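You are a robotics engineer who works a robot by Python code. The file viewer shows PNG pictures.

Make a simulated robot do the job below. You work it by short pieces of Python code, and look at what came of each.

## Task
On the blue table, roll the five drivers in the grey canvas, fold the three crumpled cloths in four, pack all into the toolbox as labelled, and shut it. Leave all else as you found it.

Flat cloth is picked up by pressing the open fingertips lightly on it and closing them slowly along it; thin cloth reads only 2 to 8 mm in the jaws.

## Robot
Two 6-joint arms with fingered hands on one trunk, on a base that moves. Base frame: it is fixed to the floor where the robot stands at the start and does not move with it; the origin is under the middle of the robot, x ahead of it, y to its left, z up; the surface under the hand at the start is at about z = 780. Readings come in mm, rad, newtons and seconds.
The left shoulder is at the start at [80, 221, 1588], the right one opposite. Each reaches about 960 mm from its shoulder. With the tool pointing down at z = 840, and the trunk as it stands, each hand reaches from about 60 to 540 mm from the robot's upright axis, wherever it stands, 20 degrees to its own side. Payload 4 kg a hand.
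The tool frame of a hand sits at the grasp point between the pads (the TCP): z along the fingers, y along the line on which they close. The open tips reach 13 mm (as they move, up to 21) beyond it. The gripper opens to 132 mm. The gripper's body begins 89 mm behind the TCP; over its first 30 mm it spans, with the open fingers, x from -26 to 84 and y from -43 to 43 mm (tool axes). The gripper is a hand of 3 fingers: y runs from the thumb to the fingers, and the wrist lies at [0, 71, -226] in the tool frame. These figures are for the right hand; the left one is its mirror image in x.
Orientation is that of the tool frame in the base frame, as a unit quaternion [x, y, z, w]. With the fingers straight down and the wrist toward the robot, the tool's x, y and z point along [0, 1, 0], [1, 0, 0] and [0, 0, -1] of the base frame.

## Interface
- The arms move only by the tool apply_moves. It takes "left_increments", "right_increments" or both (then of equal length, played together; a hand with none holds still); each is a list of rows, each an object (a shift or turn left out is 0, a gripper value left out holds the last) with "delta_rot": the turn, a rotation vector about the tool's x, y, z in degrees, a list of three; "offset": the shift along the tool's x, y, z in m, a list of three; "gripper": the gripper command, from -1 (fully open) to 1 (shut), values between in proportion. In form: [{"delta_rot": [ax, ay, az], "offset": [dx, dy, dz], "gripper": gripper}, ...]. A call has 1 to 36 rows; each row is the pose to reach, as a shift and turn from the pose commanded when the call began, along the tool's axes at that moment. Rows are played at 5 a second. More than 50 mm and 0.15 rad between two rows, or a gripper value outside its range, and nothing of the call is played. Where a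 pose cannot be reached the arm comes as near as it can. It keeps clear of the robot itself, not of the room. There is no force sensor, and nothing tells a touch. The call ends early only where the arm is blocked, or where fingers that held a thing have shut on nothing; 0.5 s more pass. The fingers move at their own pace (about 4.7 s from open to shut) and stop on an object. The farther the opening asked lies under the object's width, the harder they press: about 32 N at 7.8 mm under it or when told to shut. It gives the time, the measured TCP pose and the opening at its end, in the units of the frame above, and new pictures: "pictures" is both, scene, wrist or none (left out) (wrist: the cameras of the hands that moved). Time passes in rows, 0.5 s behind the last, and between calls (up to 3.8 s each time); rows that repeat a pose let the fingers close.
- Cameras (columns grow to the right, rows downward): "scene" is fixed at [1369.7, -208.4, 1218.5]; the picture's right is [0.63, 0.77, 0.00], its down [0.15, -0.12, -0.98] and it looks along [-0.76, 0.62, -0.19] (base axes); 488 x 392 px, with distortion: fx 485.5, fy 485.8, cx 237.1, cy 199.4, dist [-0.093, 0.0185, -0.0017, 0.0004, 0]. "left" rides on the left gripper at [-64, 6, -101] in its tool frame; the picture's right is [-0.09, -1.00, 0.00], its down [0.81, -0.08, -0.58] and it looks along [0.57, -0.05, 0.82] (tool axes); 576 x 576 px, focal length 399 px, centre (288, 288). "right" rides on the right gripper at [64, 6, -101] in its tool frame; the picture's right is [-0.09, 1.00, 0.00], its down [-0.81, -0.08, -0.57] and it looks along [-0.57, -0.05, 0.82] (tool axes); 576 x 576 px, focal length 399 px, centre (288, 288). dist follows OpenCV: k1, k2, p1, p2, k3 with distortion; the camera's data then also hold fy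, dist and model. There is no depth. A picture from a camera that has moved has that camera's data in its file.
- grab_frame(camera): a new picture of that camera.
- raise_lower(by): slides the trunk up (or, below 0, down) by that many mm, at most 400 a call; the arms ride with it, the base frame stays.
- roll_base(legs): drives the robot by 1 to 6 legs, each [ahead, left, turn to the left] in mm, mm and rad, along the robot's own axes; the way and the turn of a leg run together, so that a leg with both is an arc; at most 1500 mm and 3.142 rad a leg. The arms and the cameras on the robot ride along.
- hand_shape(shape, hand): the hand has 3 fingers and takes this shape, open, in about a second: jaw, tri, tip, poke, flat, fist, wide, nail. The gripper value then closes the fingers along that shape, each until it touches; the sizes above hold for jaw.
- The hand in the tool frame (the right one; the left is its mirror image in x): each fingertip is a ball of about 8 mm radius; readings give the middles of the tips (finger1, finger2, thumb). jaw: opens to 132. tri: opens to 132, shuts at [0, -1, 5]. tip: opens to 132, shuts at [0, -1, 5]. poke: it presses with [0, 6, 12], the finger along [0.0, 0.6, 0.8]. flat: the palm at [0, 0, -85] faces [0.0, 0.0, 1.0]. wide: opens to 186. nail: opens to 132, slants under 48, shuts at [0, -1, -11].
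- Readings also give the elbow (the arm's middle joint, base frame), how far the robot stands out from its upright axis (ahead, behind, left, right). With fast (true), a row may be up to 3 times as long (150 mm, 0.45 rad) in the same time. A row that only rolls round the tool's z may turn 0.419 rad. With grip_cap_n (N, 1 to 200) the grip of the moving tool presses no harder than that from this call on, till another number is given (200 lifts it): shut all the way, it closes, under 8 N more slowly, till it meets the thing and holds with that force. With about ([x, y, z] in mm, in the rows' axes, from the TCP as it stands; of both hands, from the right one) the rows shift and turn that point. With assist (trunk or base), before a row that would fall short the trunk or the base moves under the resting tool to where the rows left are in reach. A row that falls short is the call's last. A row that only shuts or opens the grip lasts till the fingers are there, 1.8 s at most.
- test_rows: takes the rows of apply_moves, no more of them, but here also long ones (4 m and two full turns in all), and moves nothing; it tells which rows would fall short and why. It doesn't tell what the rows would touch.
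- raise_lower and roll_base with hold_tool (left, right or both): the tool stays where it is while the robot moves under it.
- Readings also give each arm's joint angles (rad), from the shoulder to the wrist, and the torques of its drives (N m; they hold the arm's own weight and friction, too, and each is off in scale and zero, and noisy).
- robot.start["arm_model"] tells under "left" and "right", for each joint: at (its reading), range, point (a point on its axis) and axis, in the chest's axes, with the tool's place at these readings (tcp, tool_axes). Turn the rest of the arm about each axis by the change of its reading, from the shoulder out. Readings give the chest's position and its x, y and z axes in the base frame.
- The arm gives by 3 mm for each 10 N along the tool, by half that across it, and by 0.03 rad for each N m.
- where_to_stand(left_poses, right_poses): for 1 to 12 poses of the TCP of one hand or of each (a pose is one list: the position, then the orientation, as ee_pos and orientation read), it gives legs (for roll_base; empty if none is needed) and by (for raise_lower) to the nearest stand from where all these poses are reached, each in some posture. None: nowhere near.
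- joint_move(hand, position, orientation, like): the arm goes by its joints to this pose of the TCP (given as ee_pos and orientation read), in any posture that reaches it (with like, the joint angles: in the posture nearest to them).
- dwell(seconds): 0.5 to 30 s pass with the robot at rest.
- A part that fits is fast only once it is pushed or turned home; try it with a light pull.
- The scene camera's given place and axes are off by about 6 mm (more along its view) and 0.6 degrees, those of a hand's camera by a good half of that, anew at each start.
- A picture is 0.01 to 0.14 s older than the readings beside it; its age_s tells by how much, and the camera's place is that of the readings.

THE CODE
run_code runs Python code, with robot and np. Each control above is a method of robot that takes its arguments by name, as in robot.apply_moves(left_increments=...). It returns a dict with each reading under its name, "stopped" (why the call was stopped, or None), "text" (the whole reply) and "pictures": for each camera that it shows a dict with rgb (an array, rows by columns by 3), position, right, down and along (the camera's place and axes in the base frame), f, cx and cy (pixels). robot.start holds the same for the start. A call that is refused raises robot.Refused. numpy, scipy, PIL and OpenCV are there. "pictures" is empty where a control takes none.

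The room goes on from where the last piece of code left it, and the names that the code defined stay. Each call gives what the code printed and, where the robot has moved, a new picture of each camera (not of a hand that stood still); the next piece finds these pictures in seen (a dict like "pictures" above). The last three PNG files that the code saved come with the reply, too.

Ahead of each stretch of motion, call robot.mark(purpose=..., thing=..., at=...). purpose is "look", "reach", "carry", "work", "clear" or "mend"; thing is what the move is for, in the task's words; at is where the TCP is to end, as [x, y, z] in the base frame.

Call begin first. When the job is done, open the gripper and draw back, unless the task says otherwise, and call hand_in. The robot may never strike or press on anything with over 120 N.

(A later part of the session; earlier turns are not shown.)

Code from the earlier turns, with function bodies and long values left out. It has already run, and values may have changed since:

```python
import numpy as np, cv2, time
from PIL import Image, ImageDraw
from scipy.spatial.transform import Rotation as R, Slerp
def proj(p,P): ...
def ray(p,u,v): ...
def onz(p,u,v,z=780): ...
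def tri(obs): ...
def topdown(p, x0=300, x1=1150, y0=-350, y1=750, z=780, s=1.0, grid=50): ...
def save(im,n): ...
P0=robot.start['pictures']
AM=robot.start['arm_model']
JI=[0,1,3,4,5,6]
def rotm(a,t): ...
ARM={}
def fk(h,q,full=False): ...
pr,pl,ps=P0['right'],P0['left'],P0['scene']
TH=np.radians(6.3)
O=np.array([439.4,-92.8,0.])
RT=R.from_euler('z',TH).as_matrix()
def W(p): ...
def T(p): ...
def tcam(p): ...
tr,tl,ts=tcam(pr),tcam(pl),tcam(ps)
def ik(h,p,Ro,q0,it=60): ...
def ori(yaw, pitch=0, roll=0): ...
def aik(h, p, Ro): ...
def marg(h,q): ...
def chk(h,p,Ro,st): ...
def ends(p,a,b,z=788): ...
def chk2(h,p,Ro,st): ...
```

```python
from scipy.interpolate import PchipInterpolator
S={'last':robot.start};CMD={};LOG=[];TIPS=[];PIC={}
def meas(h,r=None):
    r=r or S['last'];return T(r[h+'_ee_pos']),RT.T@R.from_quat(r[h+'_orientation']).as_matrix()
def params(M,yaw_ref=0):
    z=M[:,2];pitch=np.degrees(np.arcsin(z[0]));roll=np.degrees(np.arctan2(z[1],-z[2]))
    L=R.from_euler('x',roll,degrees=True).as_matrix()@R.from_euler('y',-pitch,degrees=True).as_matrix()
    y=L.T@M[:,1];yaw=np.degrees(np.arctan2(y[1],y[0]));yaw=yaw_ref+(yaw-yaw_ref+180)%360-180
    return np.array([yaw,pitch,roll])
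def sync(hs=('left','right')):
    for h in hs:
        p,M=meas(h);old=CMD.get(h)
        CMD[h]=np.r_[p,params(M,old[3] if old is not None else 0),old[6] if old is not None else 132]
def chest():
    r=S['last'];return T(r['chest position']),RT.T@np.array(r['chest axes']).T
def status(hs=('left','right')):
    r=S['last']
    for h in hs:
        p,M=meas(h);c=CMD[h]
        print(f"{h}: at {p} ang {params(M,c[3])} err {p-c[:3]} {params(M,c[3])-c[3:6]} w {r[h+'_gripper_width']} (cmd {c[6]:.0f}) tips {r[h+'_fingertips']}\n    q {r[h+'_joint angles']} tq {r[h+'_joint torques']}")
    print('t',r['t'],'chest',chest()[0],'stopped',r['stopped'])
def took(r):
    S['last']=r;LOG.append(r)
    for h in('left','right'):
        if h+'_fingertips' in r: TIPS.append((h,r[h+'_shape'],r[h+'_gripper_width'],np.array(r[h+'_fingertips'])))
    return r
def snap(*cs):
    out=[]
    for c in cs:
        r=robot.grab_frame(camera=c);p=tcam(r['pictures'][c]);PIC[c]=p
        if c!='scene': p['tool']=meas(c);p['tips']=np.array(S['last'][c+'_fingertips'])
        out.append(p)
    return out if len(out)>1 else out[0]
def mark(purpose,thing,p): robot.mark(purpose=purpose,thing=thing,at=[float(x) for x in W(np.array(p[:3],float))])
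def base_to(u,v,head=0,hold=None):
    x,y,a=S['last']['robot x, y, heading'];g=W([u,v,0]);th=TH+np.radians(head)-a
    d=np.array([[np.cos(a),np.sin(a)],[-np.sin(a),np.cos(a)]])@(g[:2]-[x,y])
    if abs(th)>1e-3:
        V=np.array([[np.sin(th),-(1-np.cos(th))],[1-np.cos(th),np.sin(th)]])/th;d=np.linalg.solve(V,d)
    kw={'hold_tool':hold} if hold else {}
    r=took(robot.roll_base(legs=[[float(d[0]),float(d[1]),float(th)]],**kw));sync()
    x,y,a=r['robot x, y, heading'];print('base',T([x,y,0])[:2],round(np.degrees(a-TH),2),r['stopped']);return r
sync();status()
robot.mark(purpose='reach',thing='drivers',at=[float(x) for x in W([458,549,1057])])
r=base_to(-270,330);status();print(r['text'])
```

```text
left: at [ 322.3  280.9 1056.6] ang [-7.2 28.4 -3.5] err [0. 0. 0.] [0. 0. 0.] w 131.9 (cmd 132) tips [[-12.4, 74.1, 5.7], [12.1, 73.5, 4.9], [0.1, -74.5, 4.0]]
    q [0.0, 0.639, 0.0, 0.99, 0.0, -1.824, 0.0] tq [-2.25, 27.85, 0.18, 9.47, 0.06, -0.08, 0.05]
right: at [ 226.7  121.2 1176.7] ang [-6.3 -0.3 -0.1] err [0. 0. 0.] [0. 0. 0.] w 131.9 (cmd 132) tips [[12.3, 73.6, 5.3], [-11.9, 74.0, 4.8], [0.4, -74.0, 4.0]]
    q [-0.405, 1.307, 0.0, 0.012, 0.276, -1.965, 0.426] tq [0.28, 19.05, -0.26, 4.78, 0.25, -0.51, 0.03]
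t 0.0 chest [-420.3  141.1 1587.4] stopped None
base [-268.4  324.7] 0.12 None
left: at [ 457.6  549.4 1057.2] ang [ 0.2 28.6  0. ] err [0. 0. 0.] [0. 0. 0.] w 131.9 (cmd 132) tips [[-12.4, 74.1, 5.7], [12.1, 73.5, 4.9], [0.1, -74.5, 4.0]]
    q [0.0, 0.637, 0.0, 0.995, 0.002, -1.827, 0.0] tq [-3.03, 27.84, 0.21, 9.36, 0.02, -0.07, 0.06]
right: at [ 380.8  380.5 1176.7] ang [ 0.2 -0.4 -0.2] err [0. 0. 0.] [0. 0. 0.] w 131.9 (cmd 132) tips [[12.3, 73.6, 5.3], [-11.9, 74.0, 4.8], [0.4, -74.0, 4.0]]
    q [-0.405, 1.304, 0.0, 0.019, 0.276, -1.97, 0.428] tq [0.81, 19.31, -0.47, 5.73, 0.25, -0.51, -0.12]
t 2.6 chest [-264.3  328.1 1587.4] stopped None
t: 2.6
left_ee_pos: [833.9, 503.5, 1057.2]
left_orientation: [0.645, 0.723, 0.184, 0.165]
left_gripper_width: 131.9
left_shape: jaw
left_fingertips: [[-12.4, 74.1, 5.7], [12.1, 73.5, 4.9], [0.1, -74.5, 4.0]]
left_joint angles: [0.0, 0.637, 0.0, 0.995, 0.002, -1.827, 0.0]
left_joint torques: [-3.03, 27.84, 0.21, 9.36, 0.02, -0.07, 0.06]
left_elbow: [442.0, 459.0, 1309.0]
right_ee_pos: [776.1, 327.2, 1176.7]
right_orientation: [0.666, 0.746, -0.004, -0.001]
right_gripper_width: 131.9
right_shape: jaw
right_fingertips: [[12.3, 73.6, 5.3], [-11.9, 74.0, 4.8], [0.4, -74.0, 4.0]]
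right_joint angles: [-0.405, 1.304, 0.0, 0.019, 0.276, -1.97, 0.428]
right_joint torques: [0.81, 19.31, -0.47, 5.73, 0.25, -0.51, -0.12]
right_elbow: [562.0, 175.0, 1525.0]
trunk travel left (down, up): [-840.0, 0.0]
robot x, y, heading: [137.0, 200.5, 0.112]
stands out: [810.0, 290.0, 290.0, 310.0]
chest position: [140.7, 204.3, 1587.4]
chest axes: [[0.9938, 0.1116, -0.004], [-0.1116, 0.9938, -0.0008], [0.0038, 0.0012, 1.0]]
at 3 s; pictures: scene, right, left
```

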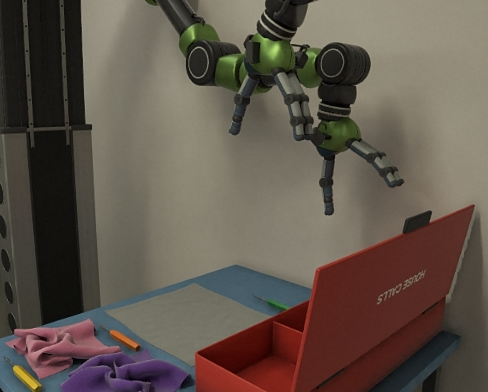

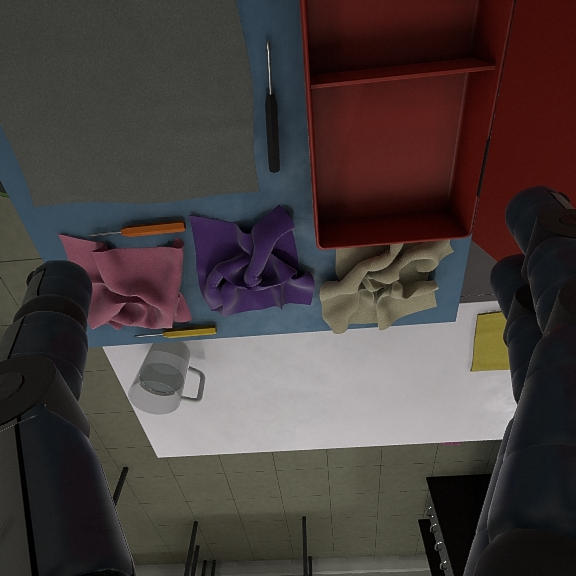

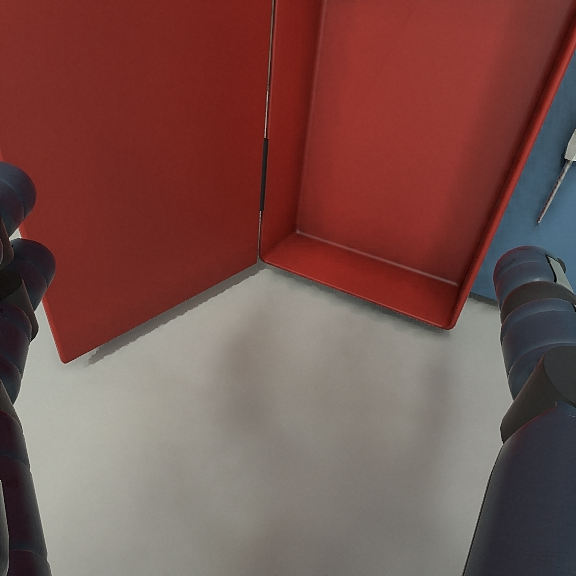

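```python
tr1,tl1,ts1=snap('right','left','scene')
def big(p,n,k=2,box=None,gain=1.0):
    im=p['rgb'] if isinstance(p,dict) else p
    if gain!=1: im=(255*(im/255.)**(1/gain)).astype(np.uint8)
    im=Image.fromarray(im)
    if box: im=im.crop(box)
    im.resize((int(im.width*k),int(im.height*k)),Image.LANCZOS).save(n)
big(tr1,'a.png',2,gain=1.4)
save(topdown(tr1,-30,680,-120,480,z=782,s=1.5),'b.png')
big(ts1,'c.png',2)
```

```text
at 3 s; pictures: a.png, b.png, c.png
```

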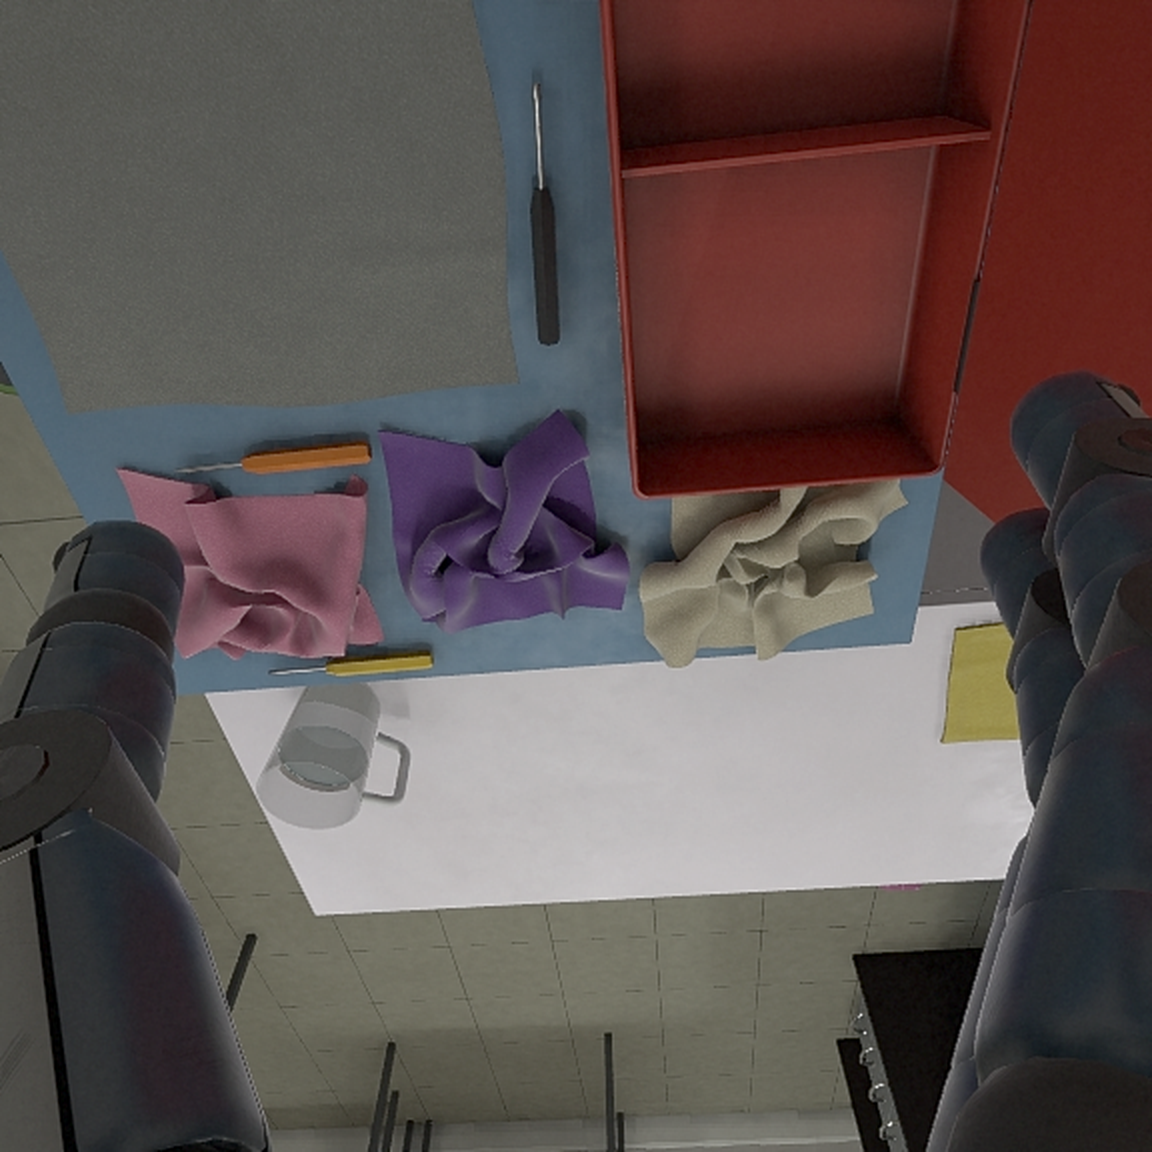

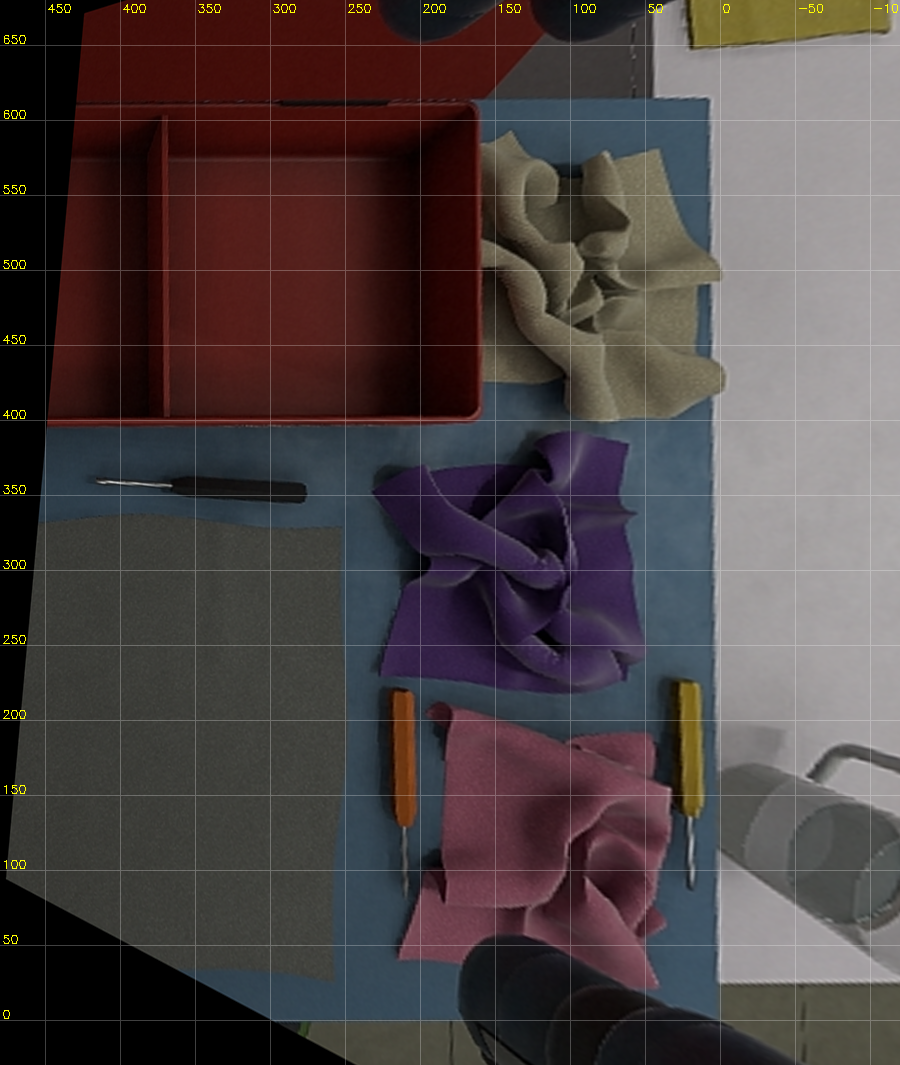

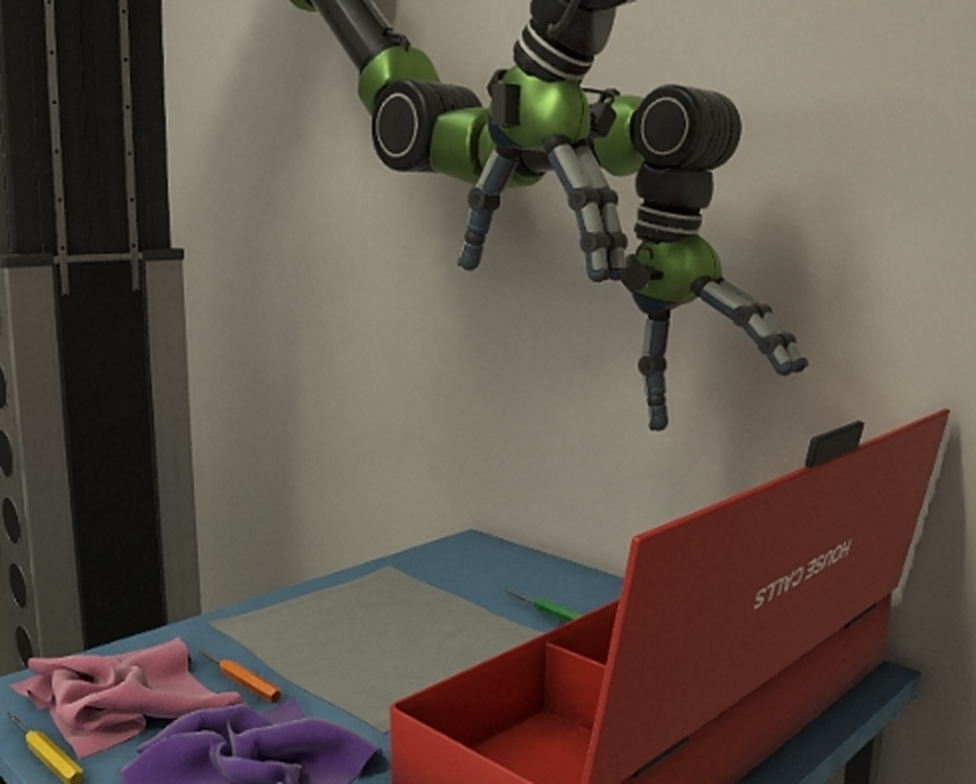

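```python
def t2(*obs):
    X,e=tri([(p,u/2,v/2) for p,u,v in obs]);return X.round(1),np.round(e,1)
print('yellow tip',t2((tr,401,370),(tr1,270,673)))
print('yellow butt',t2((tr,613,324),(tr1,432,660)))
print('orange tip',t2((tr,269,19),(tr1,178,472)))
print('pink corner',t2((tr,191,30),(tr1,117,467)))
print('pink corner2',t2((tr,547,304),(tr1,382,642)))
print('purple corner',t2((tr,870,209),(tr1,622,609)))
print('white table corner',t2((tr,455,777),(tr1,316,915)))
print('jug rim',t2((tr,466,517),(tr1,312,790)))
print('jug handle top',t2((tr,575,547),(tr1,402,799)))
print('black tip',t2((tl,753,532),(tr1,537,85)))
print('canvas corner',t2((tl,886,165),(tr1,518,383)))
print('purple c',t2((tl,834,104),(tr1,559,409)))
print('box rim fr',t2((tl,648,2),(tr1,637,495)),'back',t2((tl,252,22),(tr1,939,471)))
print('divider',t2((tl,628,488),(tr1,622,174)),t2((tl,339,424),(tr1,990,135)))
print('lid corner',t2((tl,141,1030),(tl1,124,725)))
print('rim left',t2((tl,615,930),(tl1,905,659)),t2((tl,397,828),(tl1,519,521)))
print('white tip',t2((tl,710,792),(tl1,1076,445)))
print('orange',ends(tr1,(370,453),(243,464)),ends(tr1,(370,453),(178,472)))
print('black',ends(tr1,(549,342),(541,189)))
print('yellow',ends(tr1,(432,660),(327,668)))

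def interp(keys,n):
    # keys: list of (row, state7); smooth, no overshoot, rest at both ends
    t=np.array([k[0] for k in keys],float);Y=np.array([k[1] for k in keys],float)
    from scipy.interpolate import CubicHermiteSpline
    d=PchipInterpolator(t,Y).derivative()(t) if len(t)>2 else np.zeros_like(Y)
    d[0]=0.5*(Y[1]-Y[0])/(t[1]-t[0]);d[-1]=0.3*(Y[-1]-Y[-2])/(t[-1]-t[-2])
    f=CubicHermiteSpline(t,Y,d);tt=np.minimum(np.arange(1,n+1),t[-1]);out=f(tt)
    out[:,6]=np.interp(tt,t,Y[:,6]);return out
def K(h,*steps):
    # steps: (rows, dict of changes) ; names u v z yaw pitch roll w ; du dv dz relative
    idx=dict(u=0,v=1,z=2,yaw=3,pitch=4,roll=5,w=6);c=CMD[h].copy();keys=[(0,c.copy())];t=0
    for n,d in steps:
        for k,x in d.items():
            if k=='p': c[:3]=x
            elif k in idx: c[idx[k]]=x
            else: c[idx[k[1:]]]+=x
        t+=n;keys.append((t,c.copy()))
    return interp(keys,t)
def rows_of(h,tr_,c0=None):
    c=CMD[h] if c0 is None else c0;M=ori(*c[3:6]);out=[]
    for s in tr_:
        out.append(dict(offset=[float(x) for x in (s[:3]-c[:3])@M/1000],delta_rot=[float(x) for x in np.degrees(R.from_matrix(M.T@ori(*s[3:6])).as_rotvec())],gripper=float(np.clip(1-2*s[6]/132,-1,1))))
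    return out
def check(h,tr_,dz=0,verbose=True):
    cp,cR=chest();cp=cp+[0,0,dz];prev=CMD[h];ms=ma=0;mm=9;bad=[];qs=[];ev=-1e9
    for i,s in enumerate(tr_):
        ms=max(ms,np.linalg.norm(s[:3]-prev[:3]));ma=max(ma,R.from_matrix(ori(*prev[3:6]).T@ori(*s[3:6])).magnitude());prev=s
        q=aik(h,(s[:3]-cp)@cR,cR.T@ori(*s[3:6]))
        if q is None: bad.append((i,'far'));continue
        m=marg(h,q);qs.append(q);mm=min(mm,m.min());ev=max(ev,(fk(h,q,True)[2][2]@cR.T+cp)[1])
        if m.min()<0.0: bad.append((i,int(m.argmin()),round(float(q[m.argmin()]),2)))
    dq=np.abs(np.diff(qs,axis=0)).max() if len(qs)>1 else 0
    if verbose: print(f'{h}: {len(tr_)} rows, step {ms:.0f} mm {ma:.3f} rad, margin {mm:.2f}, dq {dq:.2f}, elbow v {ev:.0f}, bad {bad}')
    return ms<=50 and ma<=0.15
def pad(L,Rr):
    n=max(len(x) for x in (L,Rr) if x is not None)
    f=lambda x: None if x is None else np.vstack([x]+[x[-1:]]*(n-len(x)))
    return f(L),f(Rr),n
def test(L=None,Rr=None):
    L,Rr,n=pad(L,Rr);kw={};idx=np.unique(np.linspace(0,n-1,min(n,36)).round().astype(int))
    for h,x in(('left',L),('right',Rr)):
        if x is not None: check(h,x);kw[h+'_increments']=rows_of(h,x[idx])
    r=robot.test_rows(**kw);print(r['text'][:900])
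def go(L=None,Rr=None,quiet=False,**opt):
    L,Rr,n=pad(L,Rr);hs=[(h,x) for h,x in(('left',L),('right',Rr)) if x is not None]
    for h,x in hs: assert check(h,x,verbose=not quiet),'step too long'
    for a in range(0,n,36):
        kw={h+'_increments':rows_of(h,x[a:a+36]) for h,x in hs}
        r=took(robot.apply_moves(**kw,**opt))
        for h,x in hs: CMD[h]=x[a:a+36][-1].copy()
        if r['stopped']:
            print('STOPPED',r['stopped']);status([h for h,_ in hs]);raise RuntimeError('stopped')
    if not quiet: status([h for h,_ in hs])
    return r
DZ=170
L=K('left',(14,dict(u=292,v=547,z=870+DZ,yaw=-93,pitch=0,roll=0,w=45)))
Rr=K('right',(6,dict(u=290,v=310,z=1110,yaw=38,pitch=10,w=90)),(8,dict(u=190,v=213,z=870+DZ,yaw=89,pitch=10,roll=0,w=45)))
test(L,Rr)
```

```text
yellow tip (array([ 92.5,  25.6, 790. ]), array([0.7, 0.6]))
yellow butt (array([228.7,  27.7, 789.4]), array([0.2, 0.2]))
orange tip (array([ 87.3, 212.8, 790.7]), array([1.2, 0.9]))
pink corner (array([ 43.7, 217.2, 784.9]), array([0.3, 0.3]))
pink corner2 (array([191.2,  46.6, 785.5]), array([0.1, 0.1]))
purple corner (array([385. ,  60.5, 780.8]), array([0.6, 0.4]))
white table corner (array([ -15. , -424.3,  723.8]), array([0.4, 0.3]))
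jug rim (array([118.4, -57.7, 843.4]), array([1.2, 1. ]))
jug handle top (array([ 176.5, -113.9,  811.2]), array([0.6, 0.5]))
black tip (array([361.6, 416.1, 796.6]), array([0.2, 0.2]))
canvas corner (array([330.4, 252.4, 784.9]), array([1.9, 1.2]))
purple c (array([354.4, 232.1, 783.9]), array([1.2, 0.7]))
box rim fr (array([401.2, 203.1, 856.3]), array([3.3, 1.6])) back (array([579.1, 204. , 857.3]), array([3.2, 1.8]))
divider (array([403. , 378.4, 853.7]), array([2.9, 2.7])) (array([574.7, 379.6, 851.9]), array([1.6, 1.7]))
lid corner (array([ 614. ,  686.8, 1046.8]), array([0.7, 1.3]))
rim left (array([398.3, 680.8, 864.1]), array([0.7, 1.2])) (array([578.8, 687.3, 861.1]), array([0.8, 1.2]))
white tip (array([367.7, 604.3, 796.2]), array([0.2, 0.3]))
orange (array([222.7, 213.9, 788. ]), array([133.7, 213.2, 788. ]), 89.0, -179.6) (array([222.7, 213.9, 788. ]), array([ 86.8, 211.1, 788. ]), 135.9, -178.8)
black (array([352.2, 279.3, 788. ]), array([357.3, 366.1, 788. ]), 86.9, 86.7)
yellow (array([228.5,  26.3, 788. ]), array([140.7,  25. , 788. ]), 87.8, -179.1)
left: 14 rows, step 15 mm 0.158 rad, margin 0.05, dq 0.16, elbow v 546, bad []
right: 14 rows, step 26 mm 0.137 rad, margin -0.39, dq 0.24, elbow v 242, bad [(0, 4, -2.22), (1, 4, -2.32), (2, 4, -2.37), (3, 4, -2.4), (4, 4, -2.4), (5, 4, -2.39), (6, 4, -2.36), (7, 4, -2.32), (8, 4, -2.27), (9, 4, -2.2), (10, 4, -2.12), (11, 4, -2.05)]
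left hand would fall short: row 6, 7, 8, 9, 10, 11, 12, 13, 14 (row 6: the arm would meet the other arm; short by 5.0 mm and 0.052 rad; another posture of the arm reaches the last pose; with assist the robot looks for a place from which the rows are in reach)
right hand would fall short: row 1, 2, 3, 4, 5, 6, 7, 8, 9, 10, 11, 12, 13, 14 (row 1: joint 3, 5 at its end (1 is at the shoulder); short by 13.0 mm and 0.07 rad; another posture of the arm reaches the last pose; with assist the robot looks for a place from which the rows are in reach)
left fingertips at the last pose, as now bent (base frame): [[660.0, 408.0, 1036.0], [684.0, 409.0, 1036.0], [664.0, 557.0, 1037.0]]
right fingertips at the last pose, as now bent (base frame): [[584.0, 210.0, 1034.0], [607.0, 212.0, 1039.0], [609.0, 63.0, 1037.0]]
at 3 s; pictures: scene
```

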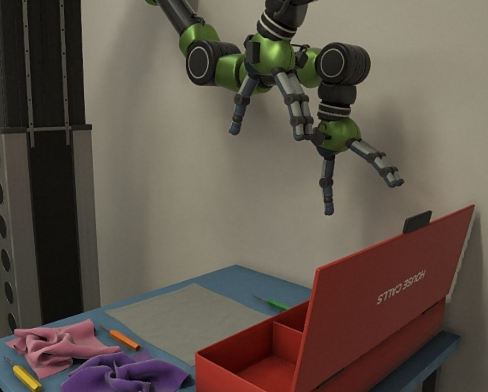

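```python
def jmove(h,s,dry=False):
    s=np.array(s,float);cp,cR=chest();q=aik(h,(s[:3]-cp)@cR,cR.T@ori(*s[3:6]));print('q',np.round(q,2).tolist(),'margin',marg(h,q).min())
    if dry:return
    like=[float(x) for x in np.insert(q,2,0)]
    r=took(robot.joint_move(hand=h,position=[float(x) for x in W(s[:3])],orientation=[float(x) for x in R.from_matrix(RT@ori(*s[3:6])).as_quat()],like=like))
    CMD[h][:6]=s[:6];status([h]);return r
DZ=160
mark('reach','orange driver',[192,213,862+DZ])
jmove('right',[190,213,862+DZ,90,12,0])
L=K('left',(16,dict(u=292,v=547,z=865+DZ,yaw=-93,pitch=0,roll=0,w=44)))
Rr=K('right',(16,dict(w=40)))
test(L,Rr)
```

```text
q [-0.49, -0.01, 1.78, -0.74, -1.88, -1.2] margin 0.12453290411837759
right: at [ 189.9  212.9 1021.9] ang [90.  11.7  0. ] err [-0.1 -0.1 -0.1] [ 0.  -0.3  0. ] w 131.9 (cmd 132) tips [[12.3, 73.6, 5.3], [-11.9, 74.0, 4.8], [0.4, -74.0, 4.0]]
    q [-0.489, -0.014, 0.0, 1.787, -0.738, -1.888, -1.203] tq [-0.39, 6.06, 0.07, 6.58, -0.18, -0.22, 0.12]
t 6.8 chest [-266.4  327.  1587.6] stopped None
left: 16 rows, step 14 mm 0.138 rad, margin 0.07, dq 0.14, elbow v 546, bad []
right: 16 rows, step 0 mm 0.000 rad, margin 0.13, dq 0.00, elbow v 122, bad []
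every row is in reach
left fingertips at the last pose, as now bent (base frame): [[660.0, 408.0, 1021.0], [684.0, 409.0, 1021.0], [664.0, 557.0, 1022.0]]
right fingertips at the last pose, as now bent (base frame): [[586.0, 212.0, 1015.0], [609.0, 215.0, 1020.0], [614.0, 65.0, 1018.0]]
at 7 s; pictures: scene, right
```

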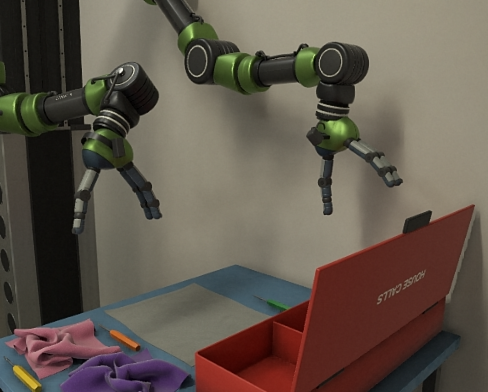

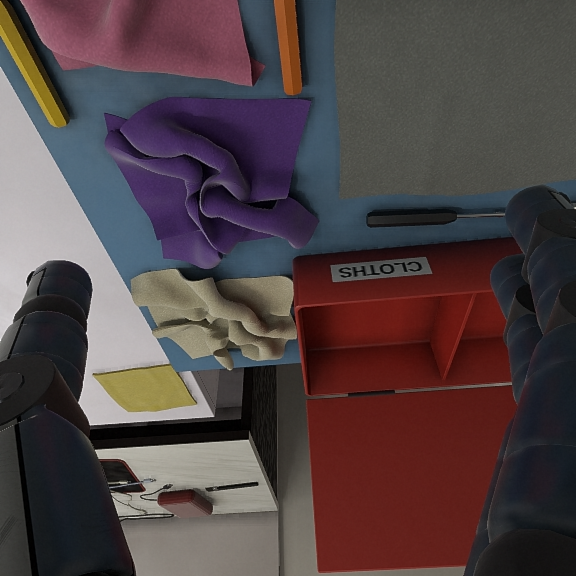

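```python
tr2=snap('right')
mark('reach','green driver',[292,547,865])
go(L,Rr)
tl2,ts2=snap('left','scene')
r=took(robot.raise_lower(by=-DZ))
for h in CMD: CMD[h][2]-=DZ
status()
tr3,tl3,ts3=snap('right','left','scene')
big(ts2,'a.png',4,(40,50,360,270))
save(np.hstack([topdown(tl3,150,400,420,640,z=790,s=3,grid=10),topdown(tr3,100,350,110,330,z=790,s=3,grid=10)]),'b.png')
```

```text
left: 16 rows, step 14 mm 0.138 rad, margin 0.07, dq 0.14, elbow v 546, bad []
right: 16 rows, step 0 mm 0.000 rad, margin 0.13, dq 0.00, elbow v 122, bad []
left: at [ 290.5  546.4 1026.6] ang [-93.2  -0.1  -0.2] err [-1.5 -0.6  1.6] [-0.2 -0.1 -0.2] w 44.0 (cmd 44) tips [[-12.4, 30.5, 5.4], [11.9, 30.2, 4.8], [0.5, -31.0, 3.7]]
    q [-0.15, 0.271, 0.0, 1.459, -0.707, -1.754, -1.602] tq [-2.92, 19.42, 0.26, 9.37, -0.6, -0.13, -0.02]
right: at [ 189.9  212.8 1021.9] ang [90.1 11.9  0.2] err [-0.1 -0.2 -0.1] [ 0.1 -0.1  0.2] w 39.4 (cmd 40) tips [[12.2, 28.6, 4.5], [-11.8, 27.7, 4.4], [0.0, -29.4, 4.5]]
    q [-0.489, -0.012, 0.0, 1.785, -0.738, -1.887, -1.203] tq [-0.16, 6.77, -0.18, 6.61, -0.38, -0.12, 0.09]
t 11.2 chest [-267.3  326.8 1587.6] stopped None
left: at [290.2 546.6 866.6] ang [-93.2  -0.1  -0.1] err [-1.8 -0.4  1.6] [-0.2 -0.1 -0.1] w 44.0 (cmd 44) tips [[-12.4, 30.5, 5.4], [11.9, 30.2, 4.8], [0.5, -31.0, 3.7]]
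    q [-0.15, 0.272, 0.0, 1.459, -0.707, -1.752, -1.602] tq [-2.58, 19.51, 0.36, 9.14, -0.47, 0.02, 0.1]
right: at [189.8 212.6 863. ] ang [90.1 11.9  0.2] err [-0.2 -0.4  1. ] [ 0.1 -0.1  0.2] w 39.4 (cmd 40) tips [[12.2, 28.6, 4.5], [-11.8, 27.7, 4.4], [0.0, -29.4, 4.5]]
    q [-0.487, -0.012, 0.0, 1.787, -0.738, -1.888, -1.204] tq [0.46, 6.18, -0.43, 5.91, -0.14, -0.05, 0.15]
t 13.8 chest [-267.9  326.8 1427.7] stopped None
at 14 s; pictures: scene, right, left, a.png, b.png
```

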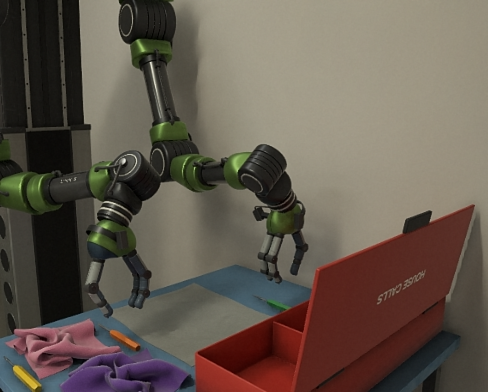

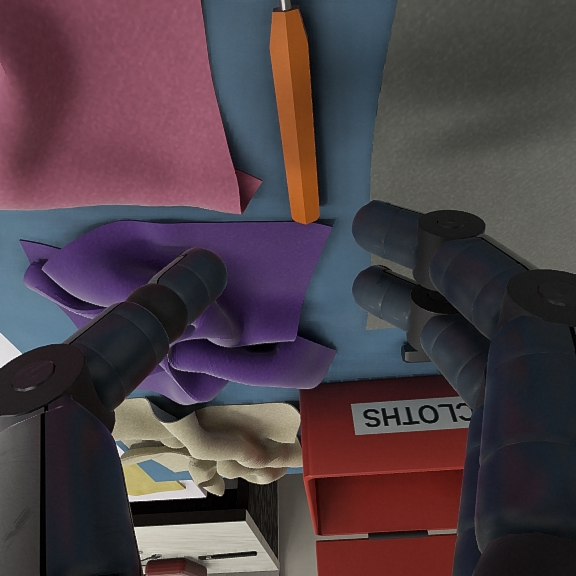

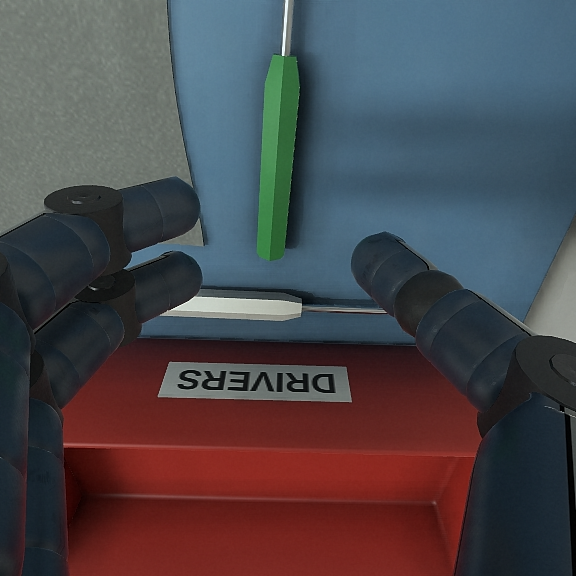

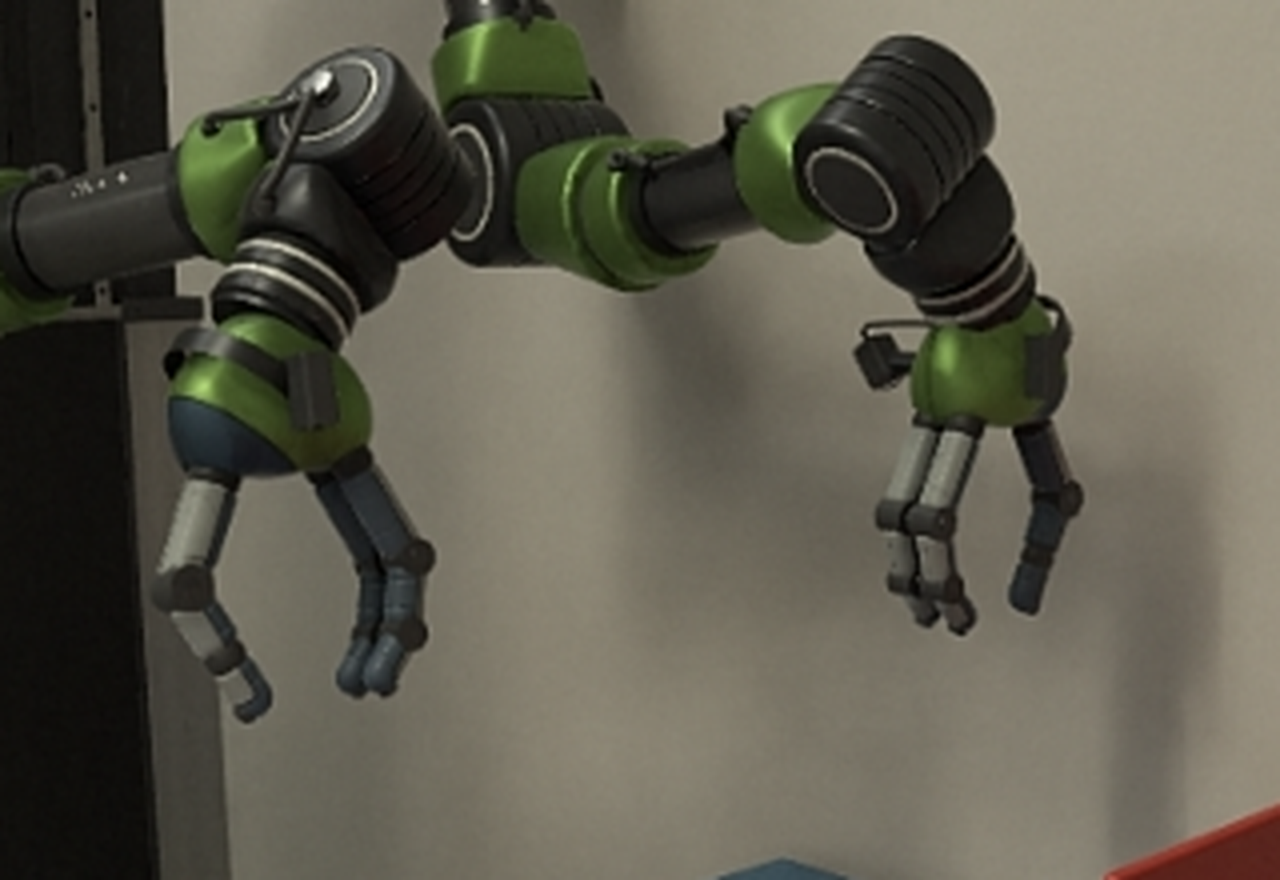

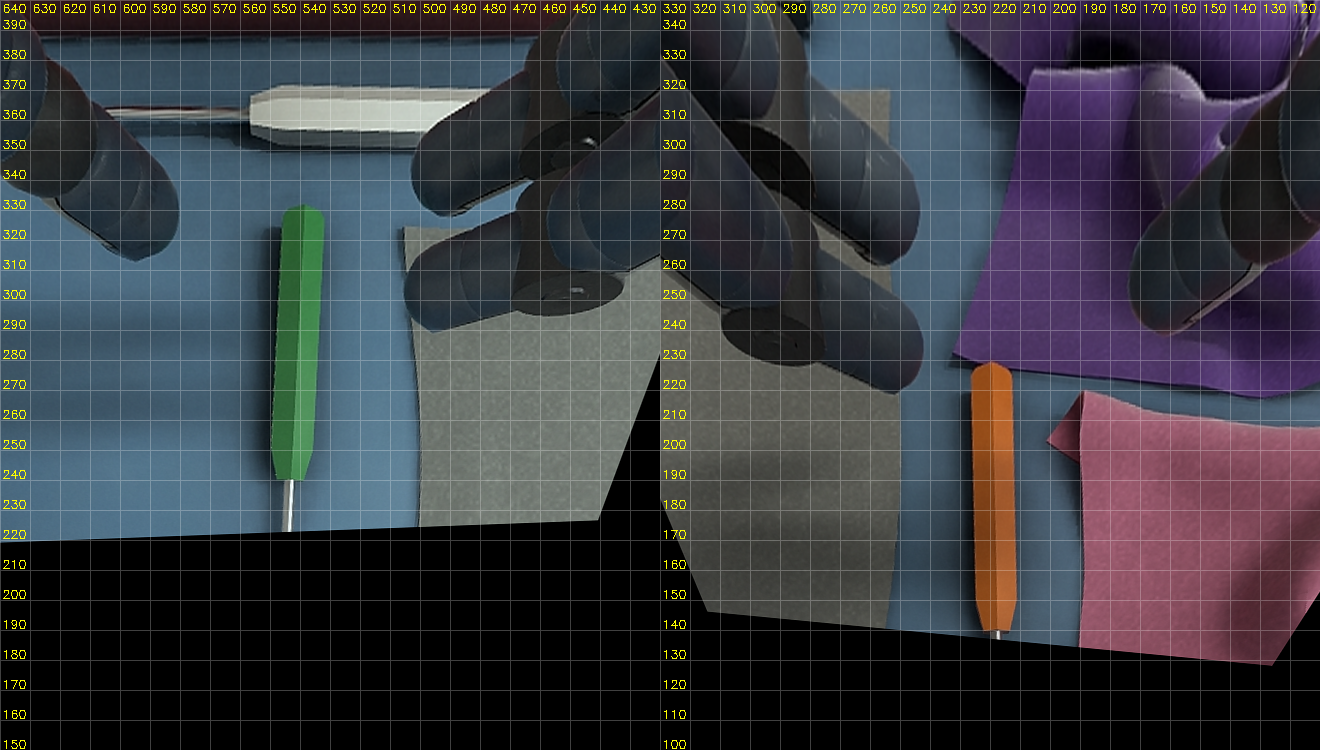

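```python
def toolof(r,h): return T(r[h+'_ee_pos']),RT.T@R.from_quat(r[h+'_orientation']).as_matrix()
tr['tool']=toolof(robot.start,'right');tl['tool']=toolof(robot.start,'left')
V=dict(tr=tr,tr1=tr1,tr2=tr2,tr3=tr3,tl=tl,tl1=tl1,tl2=tl2,tl3=tl3,ts=ts)
big(tl2,'a.png',2);big(tr2,'b.png',2,gain=1.3)
save(np.hstack([cv2.resize((255*(tr3['rgb'][170:350,130:450]/255.)**0.55).astype(np.uint8),None,fx=2.5,fy=2.5,interpolation=cv2.INTER_CUBIC),cv2.resize((255*(tl3['rgb'][150:330,120:440]/255.)**0.7).astype(np.uint8),None,fx=2.5,fy=2.5,interpolation=cv2.INTER_CUBIC)]),'c.png')
for p in(tr3,tl3):
    t,M=p['tool'];print(proj(p,t+p['tips']@M.T), 8*p['f']/np.linalg.norm(t+p['tips']@M.T-p['position'],axis=1),(p['position']-t)@M)
```

```text
[[382.1 218.8]
 [376.4 287.4]
 [193.6 270.4]] [26.7 24.3 24.9] [  64.     6.4 -100.9]
[[184.9 219.2]
 [189.6 289.3]
 [386.2 276.6]] [26.6 24.2 25. ] [-64.6   5.6 -99.6]
at 14 s; pictures: a.png, b.png, c.png
```

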